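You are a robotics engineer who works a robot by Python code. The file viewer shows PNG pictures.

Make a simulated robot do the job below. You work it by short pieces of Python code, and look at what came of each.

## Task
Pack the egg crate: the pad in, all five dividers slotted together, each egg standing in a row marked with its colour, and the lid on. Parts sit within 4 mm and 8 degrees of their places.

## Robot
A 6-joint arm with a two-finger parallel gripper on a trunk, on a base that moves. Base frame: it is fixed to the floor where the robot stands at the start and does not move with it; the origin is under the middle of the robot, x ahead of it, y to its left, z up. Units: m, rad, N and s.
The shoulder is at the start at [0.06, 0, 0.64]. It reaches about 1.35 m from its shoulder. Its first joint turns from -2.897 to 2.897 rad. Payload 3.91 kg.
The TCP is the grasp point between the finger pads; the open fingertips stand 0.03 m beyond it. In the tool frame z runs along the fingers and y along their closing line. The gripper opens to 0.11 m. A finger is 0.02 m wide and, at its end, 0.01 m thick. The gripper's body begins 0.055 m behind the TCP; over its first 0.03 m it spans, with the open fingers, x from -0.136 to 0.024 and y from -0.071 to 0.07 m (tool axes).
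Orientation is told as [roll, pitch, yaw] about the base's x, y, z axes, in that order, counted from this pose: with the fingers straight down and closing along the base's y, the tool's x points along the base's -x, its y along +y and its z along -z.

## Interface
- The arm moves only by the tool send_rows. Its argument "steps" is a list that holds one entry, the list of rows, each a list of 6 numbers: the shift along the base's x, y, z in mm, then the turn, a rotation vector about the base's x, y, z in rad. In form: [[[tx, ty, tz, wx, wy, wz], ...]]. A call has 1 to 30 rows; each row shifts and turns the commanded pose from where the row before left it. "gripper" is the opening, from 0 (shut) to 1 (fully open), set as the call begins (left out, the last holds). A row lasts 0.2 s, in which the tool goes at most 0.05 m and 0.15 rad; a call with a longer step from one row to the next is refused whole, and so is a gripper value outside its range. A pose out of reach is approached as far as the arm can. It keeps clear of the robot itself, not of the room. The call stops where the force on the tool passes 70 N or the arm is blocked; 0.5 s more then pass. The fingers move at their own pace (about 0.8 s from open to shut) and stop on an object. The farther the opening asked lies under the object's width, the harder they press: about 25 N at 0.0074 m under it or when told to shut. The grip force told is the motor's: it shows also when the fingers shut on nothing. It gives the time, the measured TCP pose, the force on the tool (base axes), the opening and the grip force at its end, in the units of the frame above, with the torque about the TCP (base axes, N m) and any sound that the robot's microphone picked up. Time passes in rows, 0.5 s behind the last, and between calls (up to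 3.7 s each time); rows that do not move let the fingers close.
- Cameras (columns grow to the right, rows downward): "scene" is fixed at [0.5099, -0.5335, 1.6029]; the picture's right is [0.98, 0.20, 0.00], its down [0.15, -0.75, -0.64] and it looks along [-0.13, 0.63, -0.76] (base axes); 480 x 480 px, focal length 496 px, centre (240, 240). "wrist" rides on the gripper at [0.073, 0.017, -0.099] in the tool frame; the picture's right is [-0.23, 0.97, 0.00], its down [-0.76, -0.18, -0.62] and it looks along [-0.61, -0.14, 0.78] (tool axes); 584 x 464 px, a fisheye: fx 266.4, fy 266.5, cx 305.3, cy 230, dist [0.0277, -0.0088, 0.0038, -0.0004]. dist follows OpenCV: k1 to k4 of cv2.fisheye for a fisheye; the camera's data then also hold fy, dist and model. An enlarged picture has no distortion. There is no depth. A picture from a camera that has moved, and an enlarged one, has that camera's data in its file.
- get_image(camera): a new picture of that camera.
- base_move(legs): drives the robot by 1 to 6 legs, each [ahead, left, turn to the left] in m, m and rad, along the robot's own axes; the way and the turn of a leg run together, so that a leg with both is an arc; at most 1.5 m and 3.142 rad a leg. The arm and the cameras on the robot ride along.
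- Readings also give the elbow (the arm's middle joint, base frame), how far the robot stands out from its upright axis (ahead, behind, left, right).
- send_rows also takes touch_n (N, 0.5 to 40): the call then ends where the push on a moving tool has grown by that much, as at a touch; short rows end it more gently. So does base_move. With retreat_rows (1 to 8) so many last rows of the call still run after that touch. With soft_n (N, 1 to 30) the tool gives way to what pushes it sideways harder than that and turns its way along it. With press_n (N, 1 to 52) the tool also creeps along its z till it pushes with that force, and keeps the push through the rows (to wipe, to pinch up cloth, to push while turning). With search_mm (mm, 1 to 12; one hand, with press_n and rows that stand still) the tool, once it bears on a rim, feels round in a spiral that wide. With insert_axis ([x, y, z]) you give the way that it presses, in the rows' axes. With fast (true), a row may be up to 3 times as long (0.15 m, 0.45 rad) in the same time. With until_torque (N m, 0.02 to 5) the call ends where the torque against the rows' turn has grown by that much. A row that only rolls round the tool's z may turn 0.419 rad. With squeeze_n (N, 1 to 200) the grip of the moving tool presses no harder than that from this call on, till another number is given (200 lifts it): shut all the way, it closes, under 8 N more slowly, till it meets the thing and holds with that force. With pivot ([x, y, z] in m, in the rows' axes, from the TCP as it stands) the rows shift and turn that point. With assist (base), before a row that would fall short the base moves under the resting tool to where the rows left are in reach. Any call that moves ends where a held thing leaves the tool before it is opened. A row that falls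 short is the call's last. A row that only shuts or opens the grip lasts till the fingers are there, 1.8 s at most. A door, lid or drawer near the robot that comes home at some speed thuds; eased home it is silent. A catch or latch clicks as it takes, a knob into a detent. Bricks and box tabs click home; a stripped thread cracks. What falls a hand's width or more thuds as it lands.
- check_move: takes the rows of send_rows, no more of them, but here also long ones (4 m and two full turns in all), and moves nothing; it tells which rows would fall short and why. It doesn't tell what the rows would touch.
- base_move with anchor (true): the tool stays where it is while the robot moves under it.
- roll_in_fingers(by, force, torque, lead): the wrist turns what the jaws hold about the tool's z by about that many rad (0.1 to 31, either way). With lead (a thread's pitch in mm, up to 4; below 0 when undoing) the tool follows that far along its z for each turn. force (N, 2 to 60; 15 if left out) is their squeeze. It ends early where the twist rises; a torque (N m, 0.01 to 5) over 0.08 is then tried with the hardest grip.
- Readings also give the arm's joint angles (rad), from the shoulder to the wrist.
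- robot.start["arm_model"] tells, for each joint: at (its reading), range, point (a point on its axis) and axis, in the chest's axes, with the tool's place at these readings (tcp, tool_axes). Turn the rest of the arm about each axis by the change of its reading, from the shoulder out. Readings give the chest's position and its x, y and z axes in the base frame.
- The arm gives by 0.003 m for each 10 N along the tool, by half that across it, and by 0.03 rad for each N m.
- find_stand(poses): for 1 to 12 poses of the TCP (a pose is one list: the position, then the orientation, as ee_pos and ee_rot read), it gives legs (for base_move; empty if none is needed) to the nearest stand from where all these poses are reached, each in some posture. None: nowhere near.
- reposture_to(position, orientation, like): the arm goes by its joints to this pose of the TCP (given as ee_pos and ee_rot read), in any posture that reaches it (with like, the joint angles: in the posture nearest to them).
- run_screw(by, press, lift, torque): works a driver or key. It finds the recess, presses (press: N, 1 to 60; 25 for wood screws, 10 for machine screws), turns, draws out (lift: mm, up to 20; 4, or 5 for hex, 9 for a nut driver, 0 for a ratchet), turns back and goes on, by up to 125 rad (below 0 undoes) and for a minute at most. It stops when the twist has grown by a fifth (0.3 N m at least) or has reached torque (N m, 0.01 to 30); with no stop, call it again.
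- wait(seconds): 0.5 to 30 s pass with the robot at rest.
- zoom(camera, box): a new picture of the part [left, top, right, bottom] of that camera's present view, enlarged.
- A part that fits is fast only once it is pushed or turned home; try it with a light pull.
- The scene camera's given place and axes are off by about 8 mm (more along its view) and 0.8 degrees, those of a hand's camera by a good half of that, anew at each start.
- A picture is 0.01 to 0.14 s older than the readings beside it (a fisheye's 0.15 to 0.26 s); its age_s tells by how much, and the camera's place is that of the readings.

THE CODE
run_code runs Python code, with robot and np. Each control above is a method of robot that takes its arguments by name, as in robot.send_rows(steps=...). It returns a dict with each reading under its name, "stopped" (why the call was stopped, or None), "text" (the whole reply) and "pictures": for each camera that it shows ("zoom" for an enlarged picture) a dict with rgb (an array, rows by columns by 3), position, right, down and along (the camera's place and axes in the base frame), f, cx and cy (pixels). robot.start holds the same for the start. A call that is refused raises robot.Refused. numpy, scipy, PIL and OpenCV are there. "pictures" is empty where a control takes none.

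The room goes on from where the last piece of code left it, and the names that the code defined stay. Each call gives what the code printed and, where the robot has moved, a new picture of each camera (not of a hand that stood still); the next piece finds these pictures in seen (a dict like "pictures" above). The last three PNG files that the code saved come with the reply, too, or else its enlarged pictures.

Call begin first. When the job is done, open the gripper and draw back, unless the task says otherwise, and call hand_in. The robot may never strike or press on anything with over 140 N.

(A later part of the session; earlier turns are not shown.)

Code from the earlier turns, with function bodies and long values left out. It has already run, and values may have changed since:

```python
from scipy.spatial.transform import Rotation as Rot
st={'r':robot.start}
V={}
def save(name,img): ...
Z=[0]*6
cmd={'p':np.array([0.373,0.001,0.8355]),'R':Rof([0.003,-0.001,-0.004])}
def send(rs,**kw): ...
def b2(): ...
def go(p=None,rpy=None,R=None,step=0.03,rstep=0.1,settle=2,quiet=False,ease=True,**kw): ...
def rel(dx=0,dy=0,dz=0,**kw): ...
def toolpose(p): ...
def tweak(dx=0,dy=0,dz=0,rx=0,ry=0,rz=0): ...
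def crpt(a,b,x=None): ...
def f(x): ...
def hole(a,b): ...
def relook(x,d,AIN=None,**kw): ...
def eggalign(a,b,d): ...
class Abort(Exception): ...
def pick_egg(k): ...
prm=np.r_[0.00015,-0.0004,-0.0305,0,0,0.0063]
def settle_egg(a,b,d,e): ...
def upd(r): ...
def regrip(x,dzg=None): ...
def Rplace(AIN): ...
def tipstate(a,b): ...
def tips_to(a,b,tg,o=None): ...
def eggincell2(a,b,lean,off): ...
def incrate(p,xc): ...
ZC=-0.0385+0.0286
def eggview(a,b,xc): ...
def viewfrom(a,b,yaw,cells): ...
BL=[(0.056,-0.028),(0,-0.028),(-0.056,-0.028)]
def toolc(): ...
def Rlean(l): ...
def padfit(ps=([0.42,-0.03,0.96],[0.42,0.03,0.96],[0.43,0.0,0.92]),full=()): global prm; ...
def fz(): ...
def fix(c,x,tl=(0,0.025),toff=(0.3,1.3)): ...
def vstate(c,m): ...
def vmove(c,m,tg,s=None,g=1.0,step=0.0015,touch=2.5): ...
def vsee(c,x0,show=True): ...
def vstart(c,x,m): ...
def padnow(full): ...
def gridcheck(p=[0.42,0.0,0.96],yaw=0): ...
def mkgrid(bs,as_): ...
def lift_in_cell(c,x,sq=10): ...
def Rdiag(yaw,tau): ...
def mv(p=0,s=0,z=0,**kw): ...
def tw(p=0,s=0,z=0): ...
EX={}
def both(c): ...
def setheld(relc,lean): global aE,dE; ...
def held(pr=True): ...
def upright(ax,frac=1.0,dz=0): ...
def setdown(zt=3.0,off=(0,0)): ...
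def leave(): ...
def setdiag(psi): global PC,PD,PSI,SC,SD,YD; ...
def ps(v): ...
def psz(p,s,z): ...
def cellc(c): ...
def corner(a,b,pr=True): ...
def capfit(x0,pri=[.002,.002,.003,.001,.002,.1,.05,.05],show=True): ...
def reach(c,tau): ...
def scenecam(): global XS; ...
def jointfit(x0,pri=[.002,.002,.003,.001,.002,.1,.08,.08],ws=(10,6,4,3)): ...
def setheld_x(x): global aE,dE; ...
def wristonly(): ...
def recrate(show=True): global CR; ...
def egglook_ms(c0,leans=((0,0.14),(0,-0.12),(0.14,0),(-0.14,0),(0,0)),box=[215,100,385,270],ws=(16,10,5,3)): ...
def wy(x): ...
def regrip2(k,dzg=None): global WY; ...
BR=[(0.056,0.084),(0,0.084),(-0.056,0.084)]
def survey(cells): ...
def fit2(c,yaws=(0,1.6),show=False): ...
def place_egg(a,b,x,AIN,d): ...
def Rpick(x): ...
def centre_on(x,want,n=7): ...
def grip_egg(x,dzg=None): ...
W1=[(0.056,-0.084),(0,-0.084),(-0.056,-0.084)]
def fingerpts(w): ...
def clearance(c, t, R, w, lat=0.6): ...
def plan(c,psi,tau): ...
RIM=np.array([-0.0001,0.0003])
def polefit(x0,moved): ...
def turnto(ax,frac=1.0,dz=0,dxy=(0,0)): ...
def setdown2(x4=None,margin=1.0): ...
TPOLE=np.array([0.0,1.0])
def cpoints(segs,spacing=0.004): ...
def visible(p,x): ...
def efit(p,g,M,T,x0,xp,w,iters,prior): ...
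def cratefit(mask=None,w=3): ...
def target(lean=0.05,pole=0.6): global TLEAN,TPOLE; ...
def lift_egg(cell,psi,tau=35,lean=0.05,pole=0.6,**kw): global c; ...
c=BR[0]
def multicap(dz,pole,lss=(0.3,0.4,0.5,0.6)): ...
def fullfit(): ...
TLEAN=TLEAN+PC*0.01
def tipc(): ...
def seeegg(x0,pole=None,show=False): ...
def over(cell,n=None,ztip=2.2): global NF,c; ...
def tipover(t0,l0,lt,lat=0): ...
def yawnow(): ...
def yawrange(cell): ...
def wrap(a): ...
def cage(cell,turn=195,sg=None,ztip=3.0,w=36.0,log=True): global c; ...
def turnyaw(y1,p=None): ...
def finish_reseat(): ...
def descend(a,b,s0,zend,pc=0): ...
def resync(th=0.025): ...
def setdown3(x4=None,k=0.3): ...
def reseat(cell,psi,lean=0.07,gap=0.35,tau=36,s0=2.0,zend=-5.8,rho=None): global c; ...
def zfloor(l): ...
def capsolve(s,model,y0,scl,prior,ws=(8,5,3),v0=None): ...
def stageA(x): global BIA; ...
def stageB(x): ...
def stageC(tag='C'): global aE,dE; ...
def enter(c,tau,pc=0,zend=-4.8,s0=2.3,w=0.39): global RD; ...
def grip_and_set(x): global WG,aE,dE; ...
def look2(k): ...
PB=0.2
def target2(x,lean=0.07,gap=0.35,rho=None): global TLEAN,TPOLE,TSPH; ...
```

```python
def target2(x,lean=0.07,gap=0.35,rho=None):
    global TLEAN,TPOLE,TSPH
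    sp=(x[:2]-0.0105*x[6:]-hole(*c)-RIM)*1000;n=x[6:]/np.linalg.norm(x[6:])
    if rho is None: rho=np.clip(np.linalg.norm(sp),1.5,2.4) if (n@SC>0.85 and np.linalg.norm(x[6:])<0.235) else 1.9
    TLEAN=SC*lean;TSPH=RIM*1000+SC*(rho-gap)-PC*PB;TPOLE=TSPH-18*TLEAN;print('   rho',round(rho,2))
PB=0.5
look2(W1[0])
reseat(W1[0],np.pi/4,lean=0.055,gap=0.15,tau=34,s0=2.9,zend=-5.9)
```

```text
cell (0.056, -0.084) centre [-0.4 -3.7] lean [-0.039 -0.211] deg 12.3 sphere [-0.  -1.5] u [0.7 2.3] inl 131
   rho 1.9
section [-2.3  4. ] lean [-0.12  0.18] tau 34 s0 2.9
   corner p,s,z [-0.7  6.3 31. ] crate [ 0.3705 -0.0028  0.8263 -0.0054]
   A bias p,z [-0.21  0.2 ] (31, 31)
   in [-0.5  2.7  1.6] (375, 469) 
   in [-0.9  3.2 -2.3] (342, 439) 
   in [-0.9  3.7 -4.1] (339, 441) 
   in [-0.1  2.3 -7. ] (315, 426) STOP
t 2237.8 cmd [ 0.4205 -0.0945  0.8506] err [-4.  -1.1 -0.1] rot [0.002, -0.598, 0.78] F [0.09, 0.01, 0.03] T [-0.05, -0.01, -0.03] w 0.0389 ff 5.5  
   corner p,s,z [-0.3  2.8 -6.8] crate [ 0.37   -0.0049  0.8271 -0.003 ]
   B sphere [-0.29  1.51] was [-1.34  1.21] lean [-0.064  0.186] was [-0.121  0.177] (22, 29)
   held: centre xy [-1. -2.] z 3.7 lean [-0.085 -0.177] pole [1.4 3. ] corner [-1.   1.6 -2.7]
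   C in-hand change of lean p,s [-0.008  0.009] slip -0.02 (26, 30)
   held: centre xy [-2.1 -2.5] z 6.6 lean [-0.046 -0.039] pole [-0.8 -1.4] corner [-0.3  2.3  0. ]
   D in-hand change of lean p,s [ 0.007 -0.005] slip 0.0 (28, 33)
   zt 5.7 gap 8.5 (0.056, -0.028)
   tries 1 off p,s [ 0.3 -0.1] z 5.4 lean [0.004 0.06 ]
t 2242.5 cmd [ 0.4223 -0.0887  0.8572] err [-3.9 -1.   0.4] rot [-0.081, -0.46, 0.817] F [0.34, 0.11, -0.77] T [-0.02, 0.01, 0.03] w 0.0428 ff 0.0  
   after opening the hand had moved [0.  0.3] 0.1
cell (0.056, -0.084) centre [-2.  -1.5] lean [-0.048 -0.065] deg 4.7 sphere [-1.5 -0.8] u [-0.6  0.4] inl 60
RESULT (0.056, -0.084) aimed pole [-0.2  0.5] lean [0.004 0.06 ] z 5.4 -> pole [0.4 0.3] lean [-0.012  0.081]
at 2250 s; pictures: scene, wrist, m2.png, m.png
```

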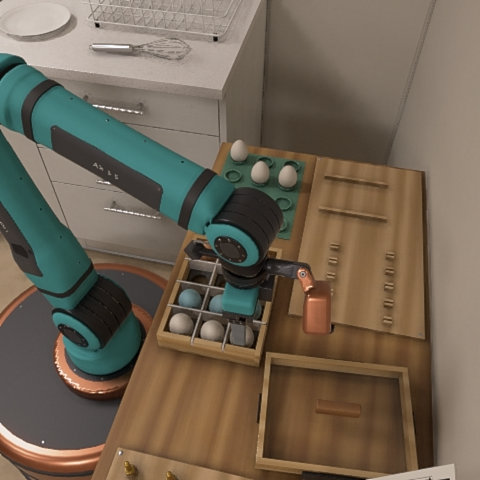

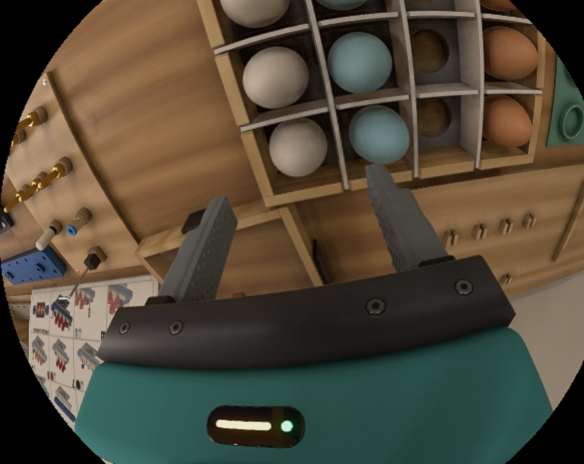

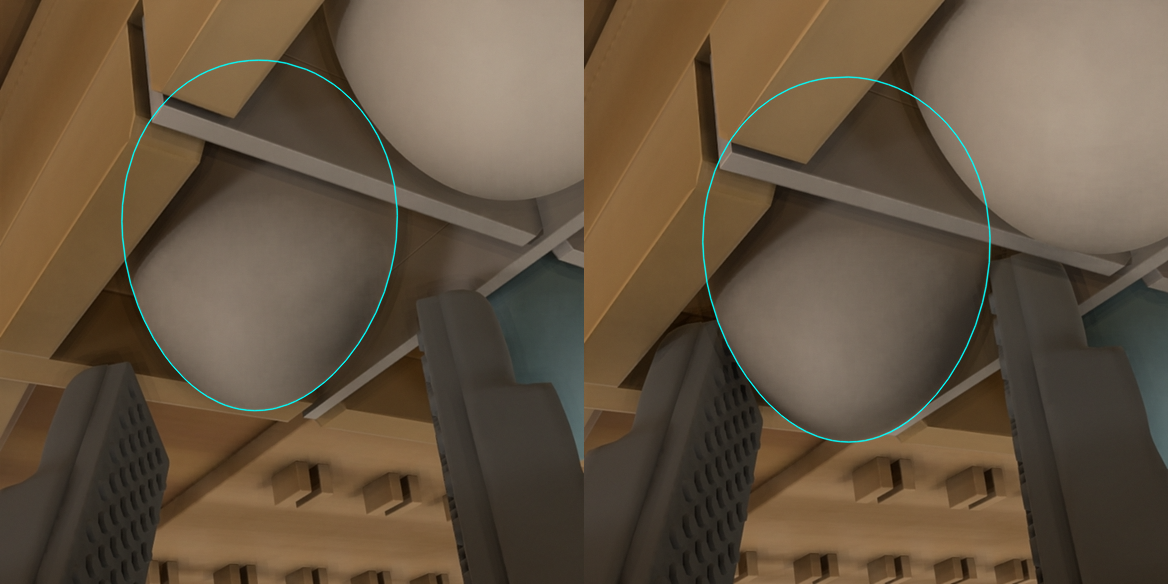

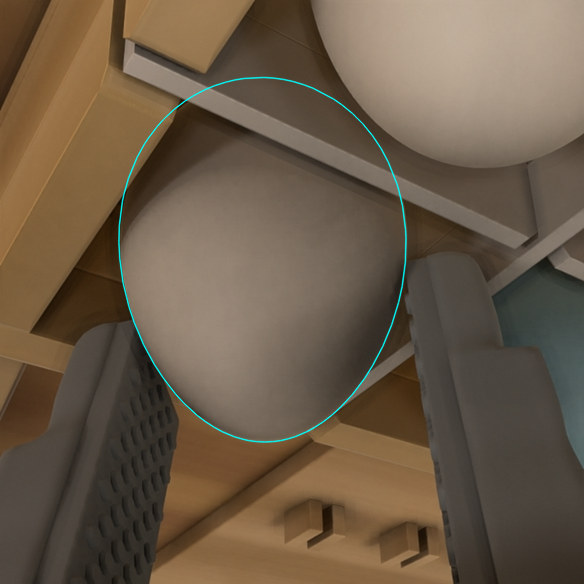

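```python
LP=0.03;PB=0.25
def target2(x,lean=0.07,gap=0.35,rho=None):
    global TLEAN,TPOLE,TSPH
    sp=(x[:2]-0.0105*x[6:]-hole(*c)-RIM)*1000;n=x[6:]/np.linalg.norm(x[6:])
    if rho is None: rho=np.clip(np.linalg.norm(sp),1.5,2.2) if (n@SC>0.85 and np.linalg.norm(x[6:])<0.235) else 1.9
    TLEAN=SC*lean+PC*LP;TSPH=RIM*1000+SC*(rho-gap)-PC*PB;TPOLE=TSPH-18*TLEAN;print('   rho',round(rho,2))
look2(W1[1])
reseat(W1[1],np.pi/4,lean=0.06,gap=0.2,tau=34,s0=2.7,zend=-5.9,rho=2.1)
```

```text
cell (0, -0.084) centre [ 0.2 -4.8] lean [-0.006 -0.211] deg 12.1 sphere [ 0.3 -2.6] u [0.4 1.2] inl 136
   rho 2.1
section [-4.3  4. ] lean [-0.15  0.15] tau 34 s0 2.7
   corner p,s,z [-4.3  5.5 30.7] crate [ 0.3697 -0.0043  0.8254 -0.0035]
   A bias p,z [-0.16  1.12] (26, 30)
   in [-3.3  3.1  2.1] (329, 481) 
   in [-1.8  2.2 -1.3] (307, 461) 
   in [ 0.3  2.5 -1.9] (289, 451) 
   in [-1.   2.7 -3.5] (288, 443) 
   in [-0.3  3.  -6.1] (271, 425) STOP
t 2276.0 cmd [ 0.3636 -0.0945  0.8496] err [-1.2 -0.9  0.4] rot [0.002, -0.6, 0.783] F [-0.08, -0.01, 0.28] T [0.0, -0.03, 0.02] w 0.0372 ff 6.5  
   corner p,s,z [-0.5  2.7 -5.3] crate [ 0.3707 -0.0038  0.8267 -0.0013]
   B sphere [-0.34  1.88] was [-2.28  1.76] lean [-0.033  0.164] was [-0.145  0.153] (13, 30)
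   held: centre xy [-2.1 -2.5] z 5.2 lean [-0.092 -0.137] pole [0.5 1.4] corner [-0.6  2.9 -0.9]
   C in-hand change of lean p,s [-0.033  0.059] slip 0.04 (20, 32)
   held: centre xy [-2.2 -2.1] z 5.2 lean [-0.065 -0.031] pole [-0.3 -1.2] corner [-0.1  2.3 -0.9]
   D in-hand change of lean p,s [-0.006  0.004] slip -0.04 (22, 29)
   zt 5.4 gap 3.3 (0, -0.028)
   tries 7 off p,s [-0.2  0.1] z 6.2 lean [0.024 0.068]
t 2287.4 cmd [ 0.3655 -0.0868  0.8552] err [-1.4 -2.5  1.5] rot [-0.1, -0.443, 0.827] F [-0.41, -0.05, -0.24] T [-0.01, 0.03, -0.02] w 0.0406 ff 0.1  
   after opening the hand had moved [-0.1 -0.3] 0.4
cell (0, -0.084) centre [-3.  -2.9] lean [-0.046 -0.072] deg 4.9 sphere [-2.5 -2.2] u [-1.7 -0.9] inl 62
RESULT (0, -0.084) aimed pole [-0.9  0.8] lean [0.024 0.068] z 6.2 -> pole [0.3 2. ] lean [-0.019  0.083]
at 2294 s; pictures: scene, wrist, m2.png, m.png
```

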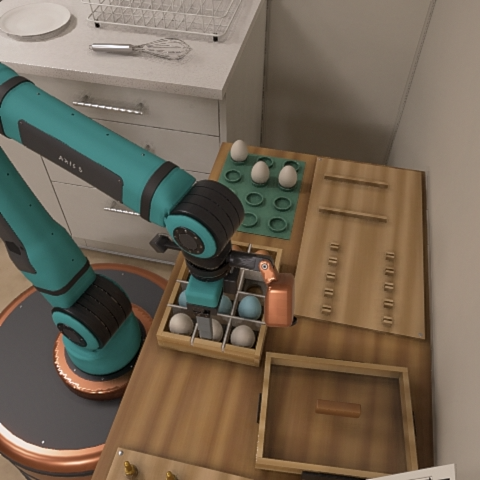

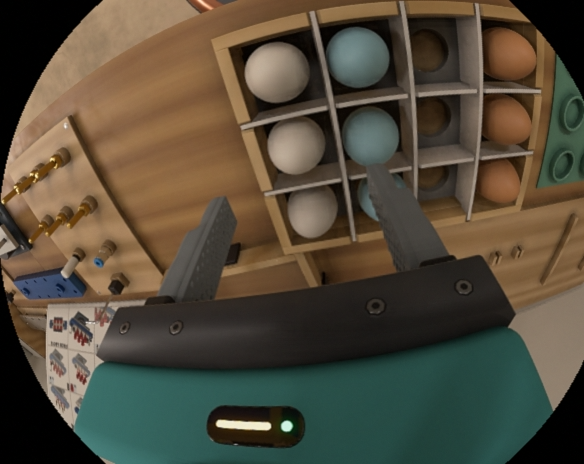

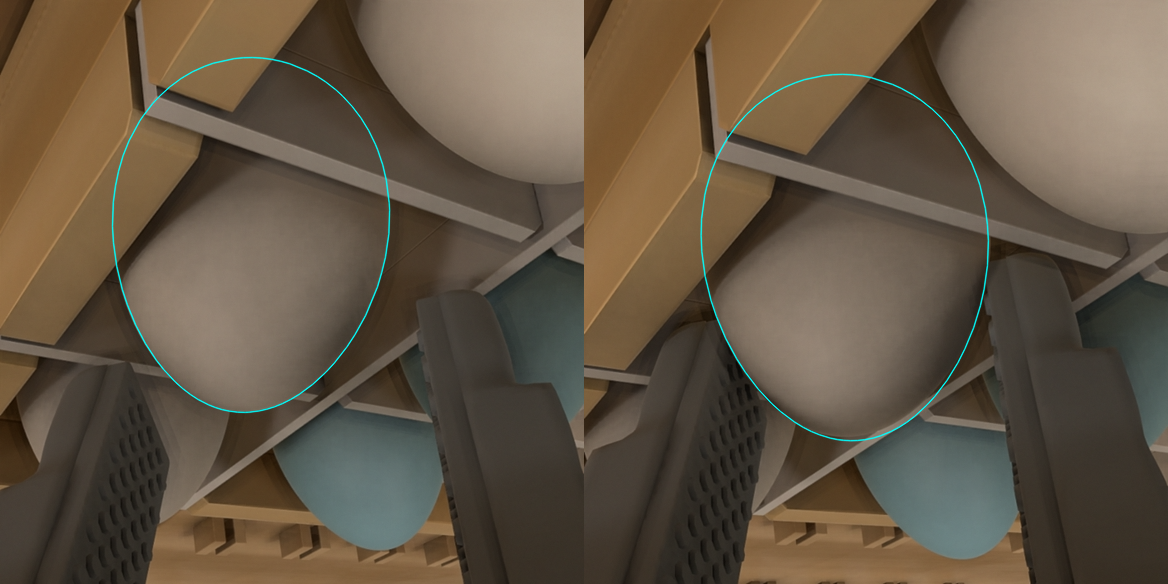

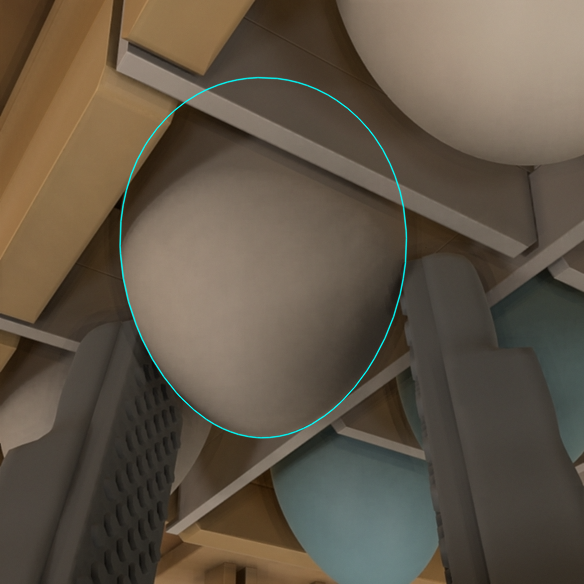

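```python
look2(BL[1])
reseat(BL[1],3*np.pi/4,lean=0.06,gap=0.2,tau=34,s0=2.7,zend=-6.0)
survey(BR+BL[::-1]+W1)
```

```text
cell (0, -0.028) centre [ 2.  -3.6] lean [ 0.086 -0.19 ] deg 11.9 sphere [ 1.1 -1.6] u [-0.4  1.8] inl 133
   rho 2.2
section [2.1 5.2] lean [0.07 0.19] tau 34 s0 2.7
   corner p,s,z [ 4.7  1.9 32.8] crate [ 0.3699 -0.0042  0.8266 -0.003 ]
   A bias p,z [-0.49 -0.01] (22, 29)
   in [2.1 2.5 1.8] (349, 415) 
   in [ 0.7  3.  -3.2] (310, 370) 
   in [ 0.6  2.3 -5.4] (304, 367) 
   in [ 0.5  2.3 -5.3] (306, 372) 
   in [ 0.1  3.2 -5.9] (292, 354) 
t 2321.3 cmd [ 0.3799 -0.0384  0.8489] err [-0.7 -0.8  2.6] rot [0.005, -0.604, 2.352] F [-0.08, 0.12, 0.03] T [0.02, 0.0, 0.02] w 0.0384 ff 6.6  
   corner p,s,z [-0.1  3.2 -5.8] crate [ 0.37   -0.0024  0.826  -0.0025]
   B sphere [-0.12  2.2 ] was [0.51 2.23] lean [0.023 0.193] was [0.074 0.195] (28, 32)
   held: centre xy [ 2.7 -2.2] z 4.8 lean [ 0.119 -0.151] pole [-0.7  2.1] corner [ 0.1  2.7 -0.5]
   C in-hand change of lean p,s [-0.026 -0.041] slip 0.64 (29, 31)
   held: centre xy [ 1.6 -2.1] z 5.4 lean [ 0.018 -0.066] pole [ 1.  -0.2] corner [0.9 1.2 0.6]
   D in-hand change of lean p,s [-0.017 -0.07 ] slip 0.55 (20, 32)
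   zt 2.2 gap 7.6 (-0.056, -0.028)
   tries 5 off p,s [-0.2  0.2] z 2.2 lean [0.034 0.059]
t 2329.1 cmd [ 0.3752 -0.0368  0.8518] err [-0.7 -0.3  2.4] rot [-0.036, -0.512, 2.373] F [0.47, 0.21, -0.18] T [0.0, 0.0, 0.01] w 0.042 ff 0.0  
   after opening the hand had moved [0.7 0.1] 0.0
cell (0, -0.028) centre [ 1.9 -3.1] lean [ 0.069 -0.179] deg 11.0 sphere [ 1.2 -1.3] u [-0.1  2. ] inl 72
RESULT (0, -0.028) aimed pole [-1.   1.1] lean [0.034 0.059] z 2.2 -> pole [-1.2 -1.1] lean [0.078 0.176]
cell (0.056, 0.084) centre [0.7 3.8] lean [0.075 0.158] deg 10.0 sphere [-0.1  2.2] u [-1.4 -0.7] inl 61
cell (0, 0.084) centre [-0.   3.8] lean [0.004 0.156] deg 8.9 sphere [-0.1  2.1] u [-0.1 -0.7] inl 61
cell (-0.056, 0.084) centre [0.9 3.4] lean [0.046 0.13 ] deg 7.9 sphere [0.4 2.1] u [-0.4 -0.3] inl 54
cell (-0.056, -0.028) centre [-1.8 -3.9] lean [-0.038 -0.138] deg 8.2 sphere [-1.4 -2.5] u [-0.7  0. ] inl 64
cell (0, -0.028) centre [ 1.9 -3.2] lean [ 0.07  -0.179] deg 11.0 sphere [ 1.2 -1.3] u [-0.1  1.9] inl 72
cell (0.056, -0.028) centre [0.3 4. ] lean [0.003 0.154] deg 8.8 sphere [0.3 2.3] u [ 0.2 -0.4] inl 67
cell (0.056, -0.084) centre [ 0.2 -3. ] lean [ 0.052 -0.111] deg 7.0 sphere [-0.3 -1.9] u [-1.3  0.1] inl 66
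cell (0, -0.084) centre [-2.9 -2.9] lean [-0.035 -0.074] deg 4.7 sphere [-2.5 -2.1] u [-1.9 -0.8] inl 62
cell (-0.056, -0.084) centre [-2.7 -2.8] lean [-0.084 -0.118] deg 8.3 sphere [-1.8 -1.5] u [-0.3  0.6] inl 64
at 2358 s; pictures: scene, wrist, m2.png, m.png
```

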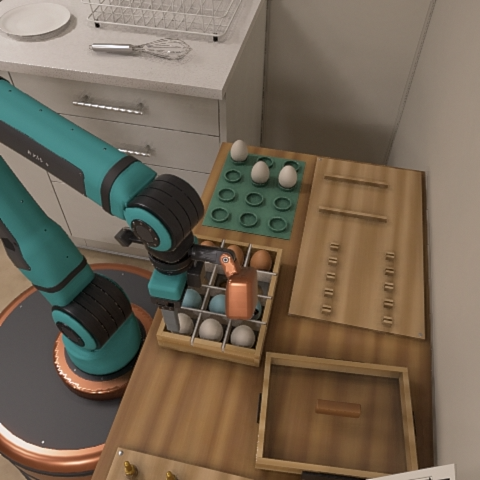

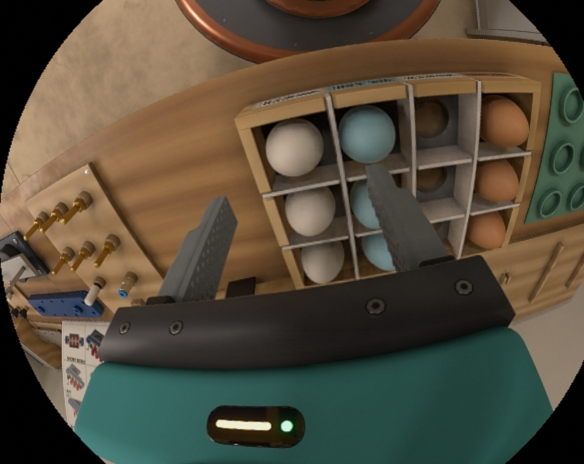

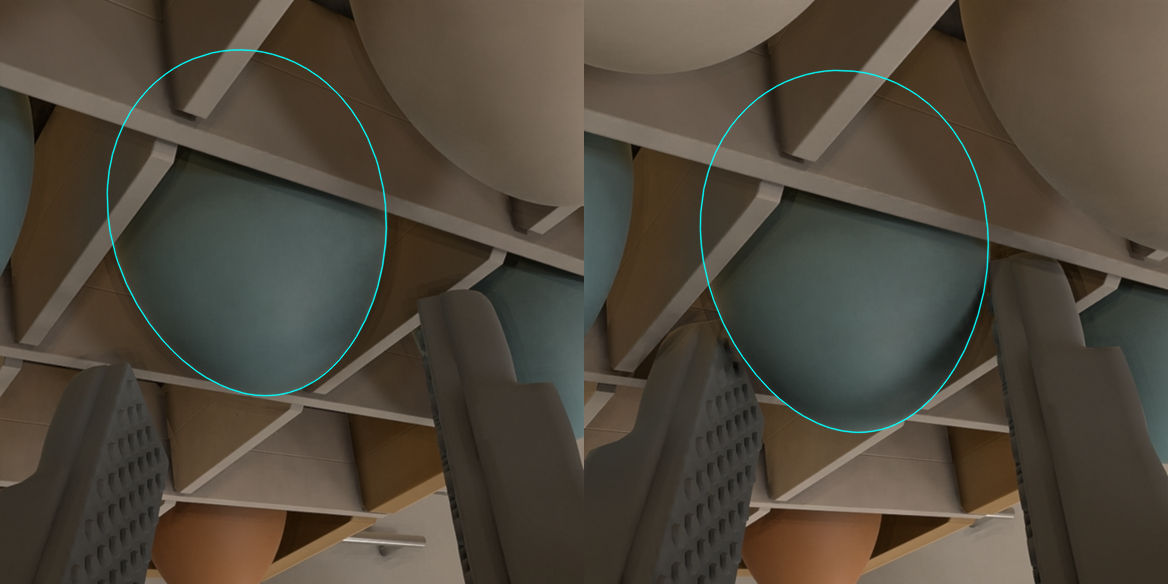

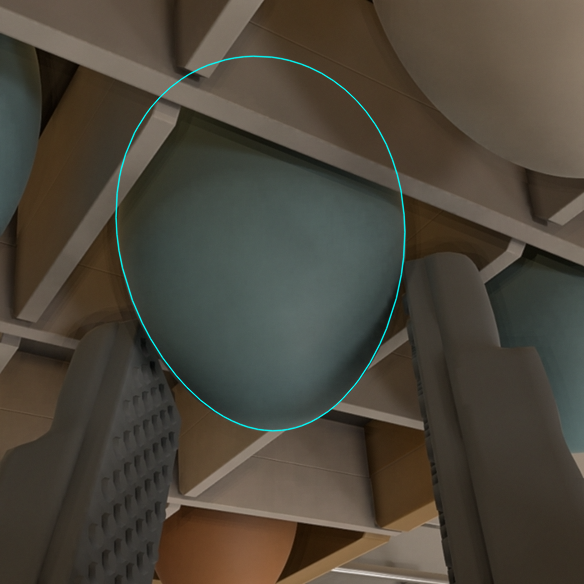

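```python
LEAN=np.array([0.0,0.055]);OFF=np.array([-0.0001,0.0005]);AXY=0.04;DZG=33.8;c=None
x,AIN,d=pick_egg((2,2))
```

```text
egg [0.4419 0.3511 0.8129] lean [-0.013  0.137] | in tool [-5.9  1.  70.5] axis [0.009 0.052] n 72 72
egg [0.4424 0.3502 0.8121] lean [-0.011  0.136] | in tool [-0.1  0.5 34. ] axis [-0.008  0.043] n 72 72
t 2370.7 cmd [0.4424 0.3545 0.8438] err [-2.4 -1.2  2.1] rot [-0.1, -0.017, 0.003] F [-0.08, 0.16, 0.76] T [-0.03, 0.0, -0.04] w 0.0374 ff 7.2  
t 2372.4 cmd [0.4424 0.3545 0.8468] err [-2.4 -1.4  2. ] rot [-0.1, -0.017, 0.003] F [-0.09, -0.03, -0.29] T [-0.02, -0.01, -0.01] w 0.0374 ff 7.6  
egg [0.4414 0.3497 0.8139] lean [-0.013  0.147] | in tool [ 0.2 -0.5 34.7] axis [-0.004  0.05 ] n 65 61
t 2376.0 cmd [0.4426 0.3531 0.8588] err [-2.  -1.6  2.8] rot [-0.001, -0.009, 0.004] F [-0.01, -0.08, -0.75] T [-0.02, -0.02, 0.01] w 0.0374 ff 6.7  
egg [0.4418 0.3502 0.8275] lean [-0.013  0.049] | in tool [ 0.4 -0.4 34.4] axis [0.004 0.05 ] n 66 62
t 2378.2 cmd [0.4426 0.3531 0.925 ] err [-2.1 -2.   2.2] rot [-0.001, -0.009, 0.004] F [-0.6, 0.45, -0.77] T [0.01, 0.02, -0.01] w 0.0374 ff 6.9  
egg [0.4397 0.3495 0.893 ] lean [0.003 0.051] | in tool [ 0.1 -0.5 35.1] axis [-0.01   0.051] n 67 61
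at 2378 s; pictures: scene, wrist, m.png
```

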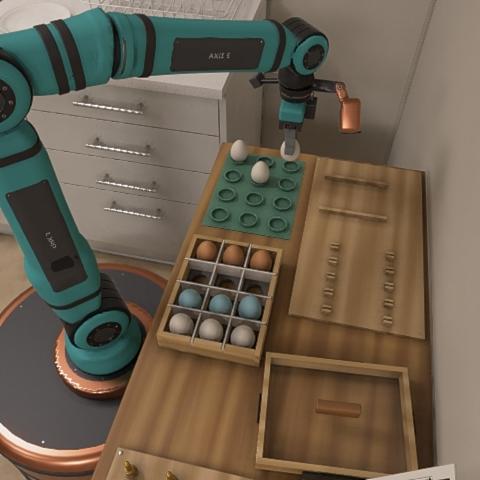

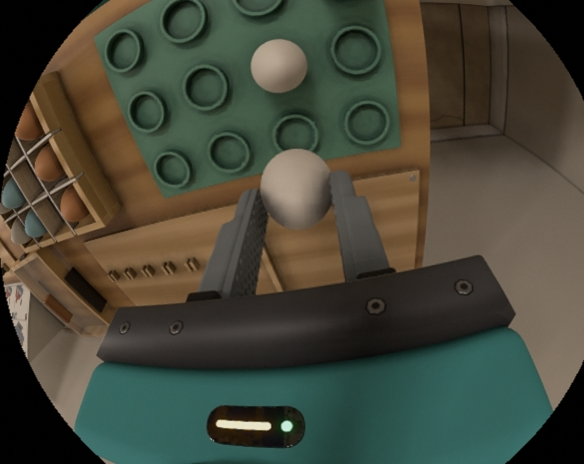

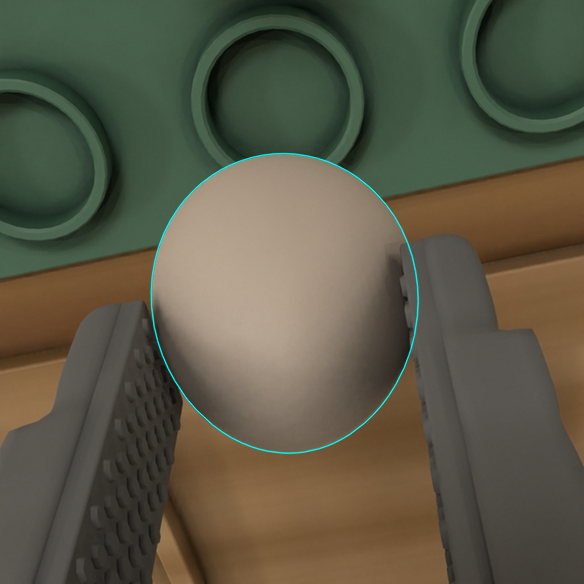

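```python
place_egg(0.056,0.028,x,AIN,d)
```

```text
egg [0.4224 0.0234 0.8935] lean [-0.014  0.05 ] | in tool [ 0.1 -0.5 34.9] axis [-0.001  0.048] n 65 61
   crate [ 0.3711 -0.0022  0.8258 -0.0068] egg off target [-4.  -2.  77.2]
   crate [ 0.3695 -0.0034  0.8256 -0.0065] egg off target [-0.5  1.2 20.4]
   pole [ 0.3 -0.8] z 7.9 lean [-0.009  0.051]
   pole [-0.2 -0.1] z 6.6 lean [-0.011  0.051]
   pole [ 0.7 -0.1] z 5.5 lean [-0.009  0.051]
   pole [ 0.5 -0.1] z 5.5 lean [-0.009  0.051]
   pole [ 0.4 -0.4] z 6.5 lean [-0.01   0.052]
   pole [-0.2  0.2] z 7.2 lean [-0.011  0.052]
   pole [-0.5 -0.1] z 5.9 lean [-0.009  0.049]
   pole [-0.5 -0.1] z 5.9 lean [-0.009  0.049]
   pole [-0.5 -0.1] z 5.9 lean [-0.009  0.049]
   pole [-0.5 -0.1] z 5.9 lean [-0.009  0.049]
   pole [0.1 0.9] z 5.7 lean [-0.01   0.051]
   pole [0.1 0.9] z 5.7 lean [-0.01   0.051]
   pole [-0.1  0.7] z 6.6 lean [-0.009  0.052]
   pole [-0.  -0.5] z 5.5 lean [-0.01   0.051]
t 2402.1 cmd [0.4271 0.0263 0.8531] err [-3.3  0.4  4.1] rot [-0.002, -0.016, 0.005] F [-0.09, -0.06, -0.73] T [0.03, 0.01, -0.03] w 0.0374 ff 6.8  
t 2403.3 cmd [0.4271 0.0263 0.8531] err [-3.4  0.2  4.2] rot [-0.002, -0.016, 0.005] F [0.02, -0.06, -0.2] T [-0.02, 0.0, 0.04] w 0.0416 ff 0.0  
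cell (0.056, 0.028) centre [-1.1  3.5] lean [-0.023  0.145] deg 8.4 sphere [-0.8  2. ] u [-0.4 -0.6] inl 64
at 2407 s; pictures: scene, wrist, m.png
```

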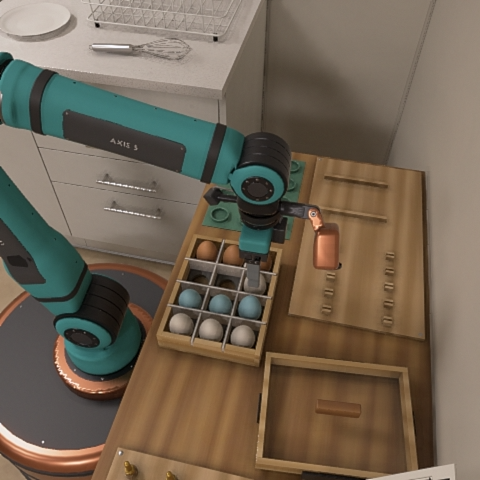

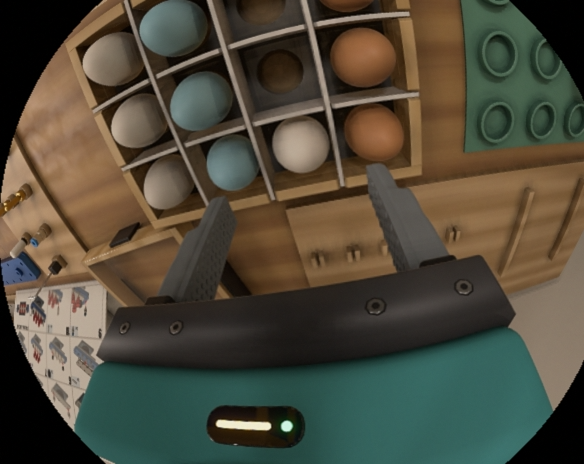

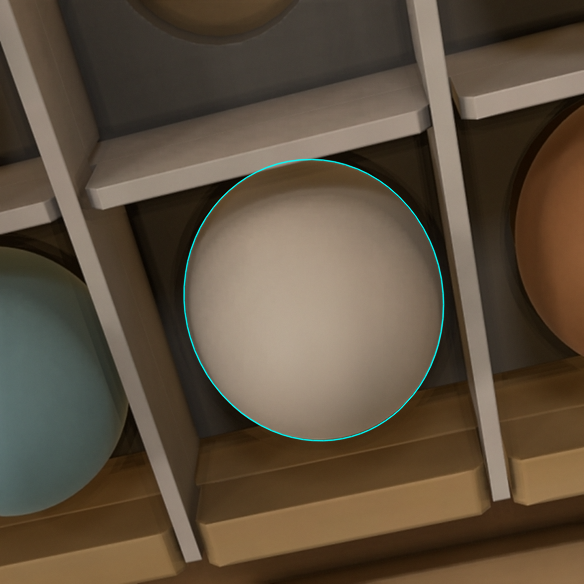

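```python
LEAN=np.array([0.0,0.045]);OFF=np.array([0.0,0.001])
def place_egg(a,b,x,AIN,d):
    R=Rplace(AIN);h=np.array(hole(a,b))+OFF;tg=crpt(*h)-R@d/1000
    w0=st['r']['grip_width']
    go([tg[0]+0.001,tg[1]+0.002,0.925],R=R,step=0.016,settle=2,quiet=True)
    x,AIN2,d2=relook(x,d,AIN,show=False)
    if abs(d2[2]-d[2])>2 or st['r']['grip_width']<0.035: raise Abort('slip')
    if st['r']['grip_width']<w0-0.0004: d=d2;AIN=AIN2
    else: d=(d+d2)/2;AIN=(AIN+AIN2)/2
    e=eggalign(a,b,d)
    if np.hypot(*e[:2])>7: raise Abort('crate moved?')
    r=rel(dx=-e[0]*0.8,dy=-(e[1]-1)*0.8,dz=20-e[2],step=0.007,touch_n=2.5,quiet=True)
    if r['stopped']: raise Abort('touch')
    e=eggalign(a,b,d)
    zt=max(0.5,40.6-d[2]+abs(cmd['R'][2,1])*28+abs(cmd['R'][2,0])*10)
    r=rel(dx=-e[0]*0.6,dy=-(e[1]-1)*0.6,dz=zt+2.5-e[2],step=0.003,touch_n=2,ease=False,quiet=True)
    if r['stopped']: raise Abort('touch')
    for i in range(22):
        xc=cratefit();t,Rt=toolpose(V['al']);Rc=Rot.from_euler('xyz',xc[3:]).inv()
        e=(Rc.apply(t+Rt@d/1000-xc[:3])-[h[0],h[1],ZC])*1000;ax=Rot.from_euler('z',-xc[5]).apply(Rt@AIN);u=e[:2]-26*ax[:2]
        if (abs(u[0])<0.45 and abs(u[1])<0.25+0.01*i and e[2]<zt+0.9) or i==21: break
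        g=0.5 if np.abs(u).max()>0.6 else 0.75
        tweak(dx=-u[0]*g,dy=-u[1]*g,dz=np.clip((zt-e[2])*0.55,-1.5,0.6))
    print('   tries',i,'pole',np.round(u,1),'z',round(e[2],1),'lean',np.round(ax[:2],3))
    if e[2]>10: raise Abort('high')
    w=st['r']['grip_width']
    send([Z]*3,gripper=(w+0.0045)/0.11);b2()
    rel(dz=26,step=0.005,quiet=True,settle=0)
    viewfrom(a,b,0,[(a,b)]);EX[(a,b)]=fit2((a,b),(0,),show=True)
x,AIN,d=pick_egg((1,2))
```

```text
egg [0.3739 0.3505 0.8127] lean [-0.007  0.143] | in tool [-4.6  2.  72.1] axis [-0.007  0.058] n 72 72
egg [0.3737 0.3497 0.8116] lean [-0.007  0.14 ] | in tool [-2.2 -0.8 33.4] axis [-0.007  0.044] n 72 72
egg [0.3743 0.3509 0.8125] lean [-0.006  0.144] | in tool [-0.1 -0.8 34.2] axis [-0.006  0.047] n 72 72
egg [0.3753 0.3501 0.812 ] lean [-0.006  0.141] | in tool [ 0.9 -0.6 33.9] axis [-0.007  0.046] n 72 72
t 2420.1 cmd [0.3772 0.3552 0.8422] err [-2.8  0.4  3.8] rot [-0.102, -0.021, 0.007] F [-0.06, -0.39, 0.18] T [-0.03, 0.01, -0.03] w 0.038 ff 7.1  
t 2421.8 cmd [0.3772 0.3552 0.8452] err [-1.8 -0.8  2.7] rot [-0.102, -0.021, 0.007] F [-0.04, -0.15, -0.91] T [0.01, 0.01, 0.0] w 0.038 ff 6.9  
egg [0.3735 0.3496 0.814 ] lean [-0.006  0.151] | in tool [ 0.7 -0.4 34.2] axis [-0.012  0.051] n 66 61
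t 2425.2 cmd [0.3769 0.3533 0.8573] err [-2.   0.3  3.9] rot [0.003, -0.022, 0.006] F [0.05, 0.17, -0.38] T [0.0, 0.0, -0.03] w 0.038 ff 7.0  
egg [0.3753 0.3525 0.8278] lean [-0.01   0.044] | in tool [ 0.7 -0.5 34.2] axis [-0.012  0.05 ] n 66 61
t 2427.5 cmd [0.3769 0.3533 0.925 ] err [-2.2  1.4  4. ] rot [0.003, -0.022, 0.006] F [-0.29, -0.09, -0.39] T [-0.03, 0.02, 0.0] w 0.038 ff 7.3  
egg [0.3757 0.3538 0.8941] lean [-0.     0.045] | in tool [ 0.4 -0.5 34.7] axis [-0.021  0.049] n 65 60
at 2428 s; pictures: scene, wrist, m.png
```

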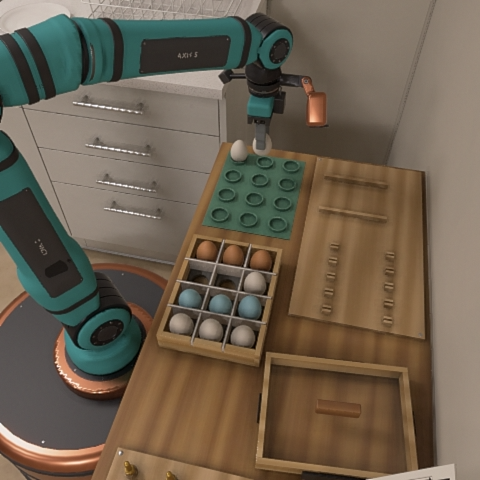

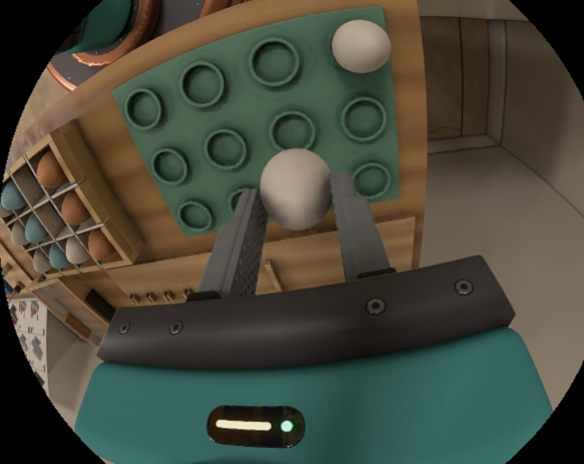

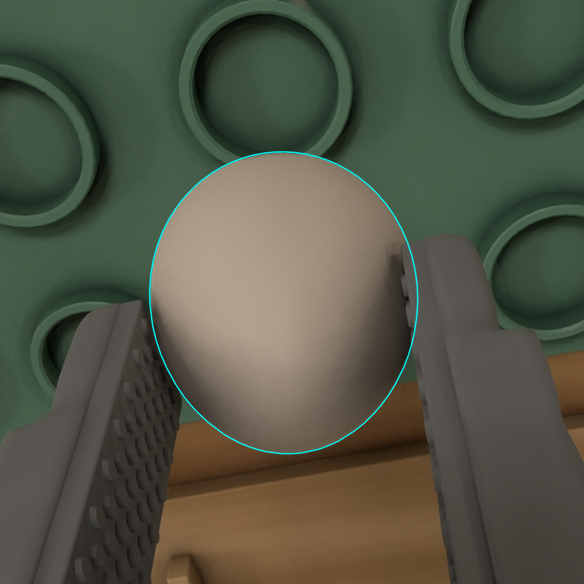

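```python
place_egg(0,0.028,x,AIN,d)
```

```text
egg [0.3679 0.0241 0.8945] lean [-0.002  0.033] | in tool [ 0.3 -0.6 34.9] axis [-0.024  0.042] n 58 49
   crate [ 0.3693 -0.0041  0.8257 -0.0064] egg off target [-0.9 -0.1 78.6]
   crate [ 0.3706 -0.0033  0.8251 -0.0038] egg off target [ 0.3  0.6 19.4]
   tries 6 pole [-0.4  0.1] z 6.6 lean [-0.005  0.038]
t 2444.5 cmd [0.37   0.0274 0.854 ] err [-0.9 -1.   3.2] rot [0.009, -0.027, 0.003] F [-0.03, 0.05, -0.06] T [0.02, 0.0, 0.03] w 0.0428 ff 0.0  
cell (0, 0.028) centre [-1.7  2.5] lean [-0.042  0.051] deg 3.8 sphere [-1.3  1.9] u [-0.5  1. ] inl 64
at 2448 s; pictures: scene, wrist, m.png
```

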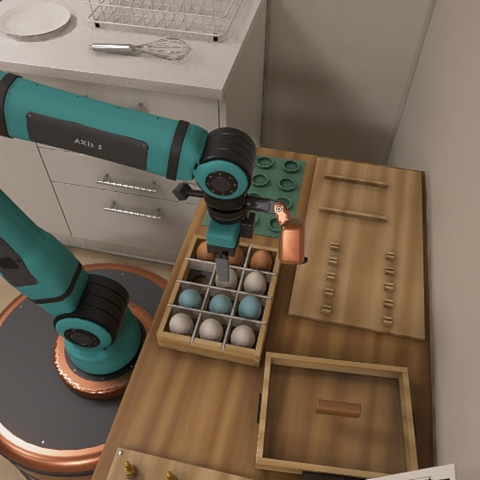

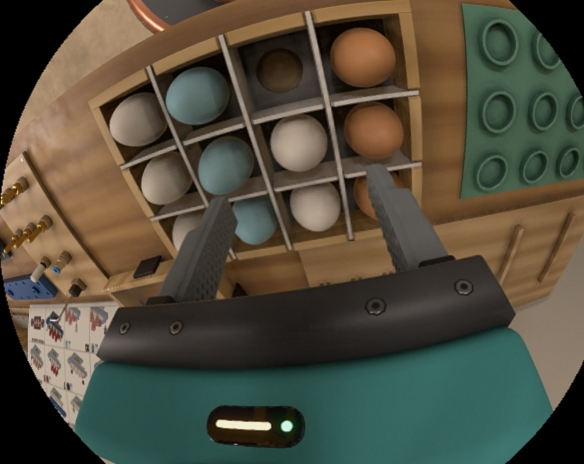

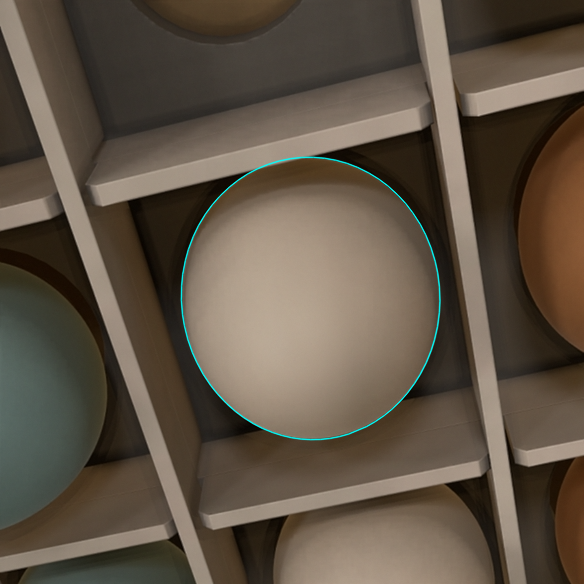

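```python
x,AIN,d=pick_egg((0,3))
```

```text
egg [0.3088 0.4167 0.8137] lean [-0.005  0.141] | in tool [-1.3  1.4 72.7] axis [0.    0.051] n 72 72
egg [0.3096 0.4175 0.813 ] lean [-0.008  0.138] | in tool [-1.1 -1.3 33.7] axis [-0.01   0.045] n 72 72
egg [0.3084 0.417  0.8128] lean [-0.007  0.138] | in tool [-0.9 -0.2 34. ] axis [-0.008  0.042] n 72 72
t 2463.2 cmd [0.3081 0.4209 0.8417] err [-1.1  0.1  4.7] rot [-0.101, -0.012, 0.006] F [-0.07, -0.33, 0.53] T [-0.05, -0.01, -0.04] w 0.0377 ff 7.1  
t 2464.9 cmd [0.3081 0.4209 0.8447] err [-0.5  0.2  4.3] rot [-0.101, -0.012, 0.006] F [-0.1, 0.0, -0.43] T [0.0, 0.04, -0.02] w 0.0377 ff 7.2  
egg [0.3093 0.4161 0.816 ] lean [0.001 0.136] | in tool [-1.1 -0.4 34.3] axis [-0.011  0.035] n 64 61
t 2468.3 cmd [0.3079 0.4194 0.8567] err [0.3 0.8 4.1] rot [-0.007, -0.017, 0.004] F [0.27, 0.07, -0.4] T [0.01, -0.03, 0.01] w 0.0377 ff 7.0  
egg [0.3094 0.4199 0.8257] lean [-0.005  0.04 ] | in tool [-1.1 -0.4 34.3] axis [-0.011  0.034] n 64 60
t 2470.6 cmd [0.3079 0.4194 0.925 ] err [ 0.3 -1.3  3.8] rot [-0.007, -0.017, 0.004] F [0.0, 0.23, -0.35] T [-0.03, -0.03, -0.02] w 0.0377 ff 7.0  
egg [0.3101 0.4172 0.8937] lean [0.003 0.041] | in tool [-1.3 -0.5 34.7] axis [-0.019  0.035] n 65 61
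at 2471 s; pictures: scene, wrist, m.png
```

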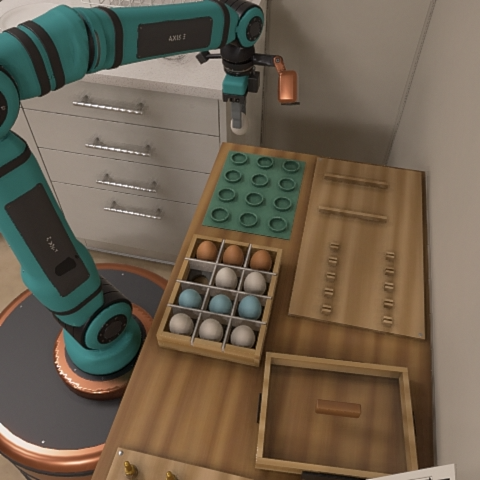

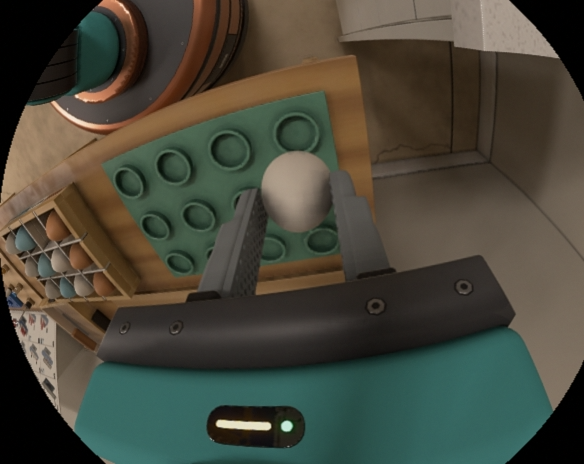

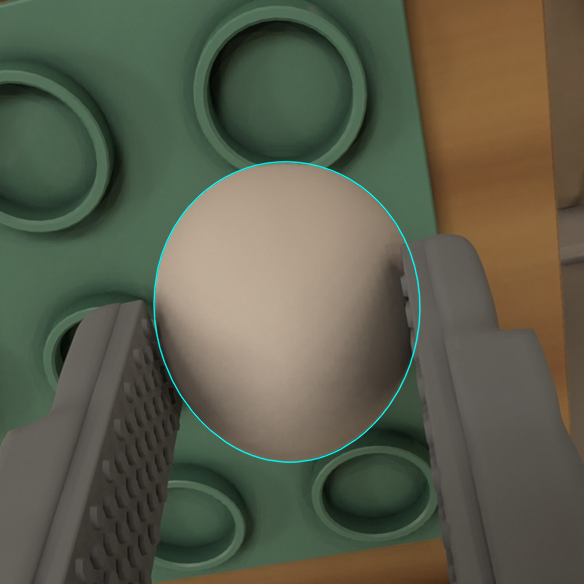

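```python
OFF=np.array([0.0003,0.001])
place_egg(-0.056,0.028,x,AIN,d)
W2=[(0.056,0.028),(0,0.028),(-0.056,0.028)]
survey(W2[::-1]+BR+BL[::-1]+W1)
s,xc=gridcheck()
save('m',s['rgb'])
```

```text
egg [0.3174 0.026  0.8944] lean [-0.002  0.039] | in tool [-1.5 -0.6 35. ] axis [-0.022  0.029] n 58 44
   crate [ 0.3732 -0.0032  0.8254 -0.0053] egg off target [ 0.2  1.  79. ]
   crate [ 0.3698 -0.0043  0.8252 -0.0036] egg off target [ 1.2  1.7 18.7]
   tries 2 pole [ 0.  -0.2] z 6.7 lean [-0.004  0.04 ]
t 2484.5 cmd [0.3123 0.0269 0.8537] err [-1.3 -0.7  4.9] rot [-0.008, -0.027, 0.004] F [-0.18, 0.39, -0.28] T [0.01, -0.01, 0.01] w 0.0426 ff 0.0  
cell (-0.056, 0.028) centre [-0.8  3. ] lean [-0.036  0.088] deg 5.4 sphere [-0.5  2. ] u [0.2 0.5] inl 69
cell (-0.056, 0.028) centre [-0.8  3. ] lean [-0.03   0.089] deg 5.4 sphere [-0.5  2.1] u [0.  0.5] inl 67
cell (0, 0.028) centre [-1.7  2.5] lean [-0.041  0.05 ] deg 3.7 sphere [-1.3  2. ] u [-0.5  1.1] inl 64
cell (0.056, 0.028) centre [-1.1  3.6] lean [-0.02   0.145] deg 8.4 sphere [-0.9  2.1] u [-0.5 -0.5] inl 64
cell (0.056, 0.084) centre [0.7 3.9] lean [0.081 0.158] deg 10.2 sphere [-0.1  2.2] u [-1.6 -0.7] inl 59
cell (0, 0.084) centre [0.1 3.8] lean [0.006 0.162] deg 9.3 sphere [-0.   2.1] u [-0.1 -0.8] inl 58
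cell (-0.056, 0.084) centre [0.8 3.4] lean [0.065 0.138] deg 8.7 sphere [0.1 1.9] u [-1.  -0.5] inl 60
cell (-0.056, -0.028) centre [-1.8 -3.9] lean [-0.043 -0.143] deg 8.5 sphere [-1.3 -2.4] u [-0.5  0.1] inl 64
cell (0, -0.028) centre [ 1.9 -3.1] lean [ 0.07  -0.181] deg 11.1 sphere [ 1.2 -1.2] u [-0.1  2. ] inl 72
cell (0.056, -0.028) centre [0.3 3.9] lean [-0.001  0.156] deg 8.9 sphere [0.3 2.2] u [ 0.3 -0.6] inl 70
cell (0.056, -0.084) centre [ 0.3 -3. ] lean [ 0.054 -0.112] deg 7.1 sphere [-0.3 -1.8] u [-1.3  0.2] inl 66
cell (0, -0.084) centre [-2.9 -2.9] lean [-0.035 -0.075] deg 4.7 sphere [-2.5 -2.1] u [-1.9 -0.8] inl 62
cell (-0.056, -0.084) centre [-2.7 -2.8] lean [-0.082 -0.119] deg 8.3 sphere [-1.9 -1.5] u [-0.4  0.6] inl 64
fit [ 0.3703 -0.0039  0.826   0.0018 -0.001  -0.0042] n 340 inl 339 med 0.01
at 2515 s; pictures: scene, wrist, o1.png, m.png
```

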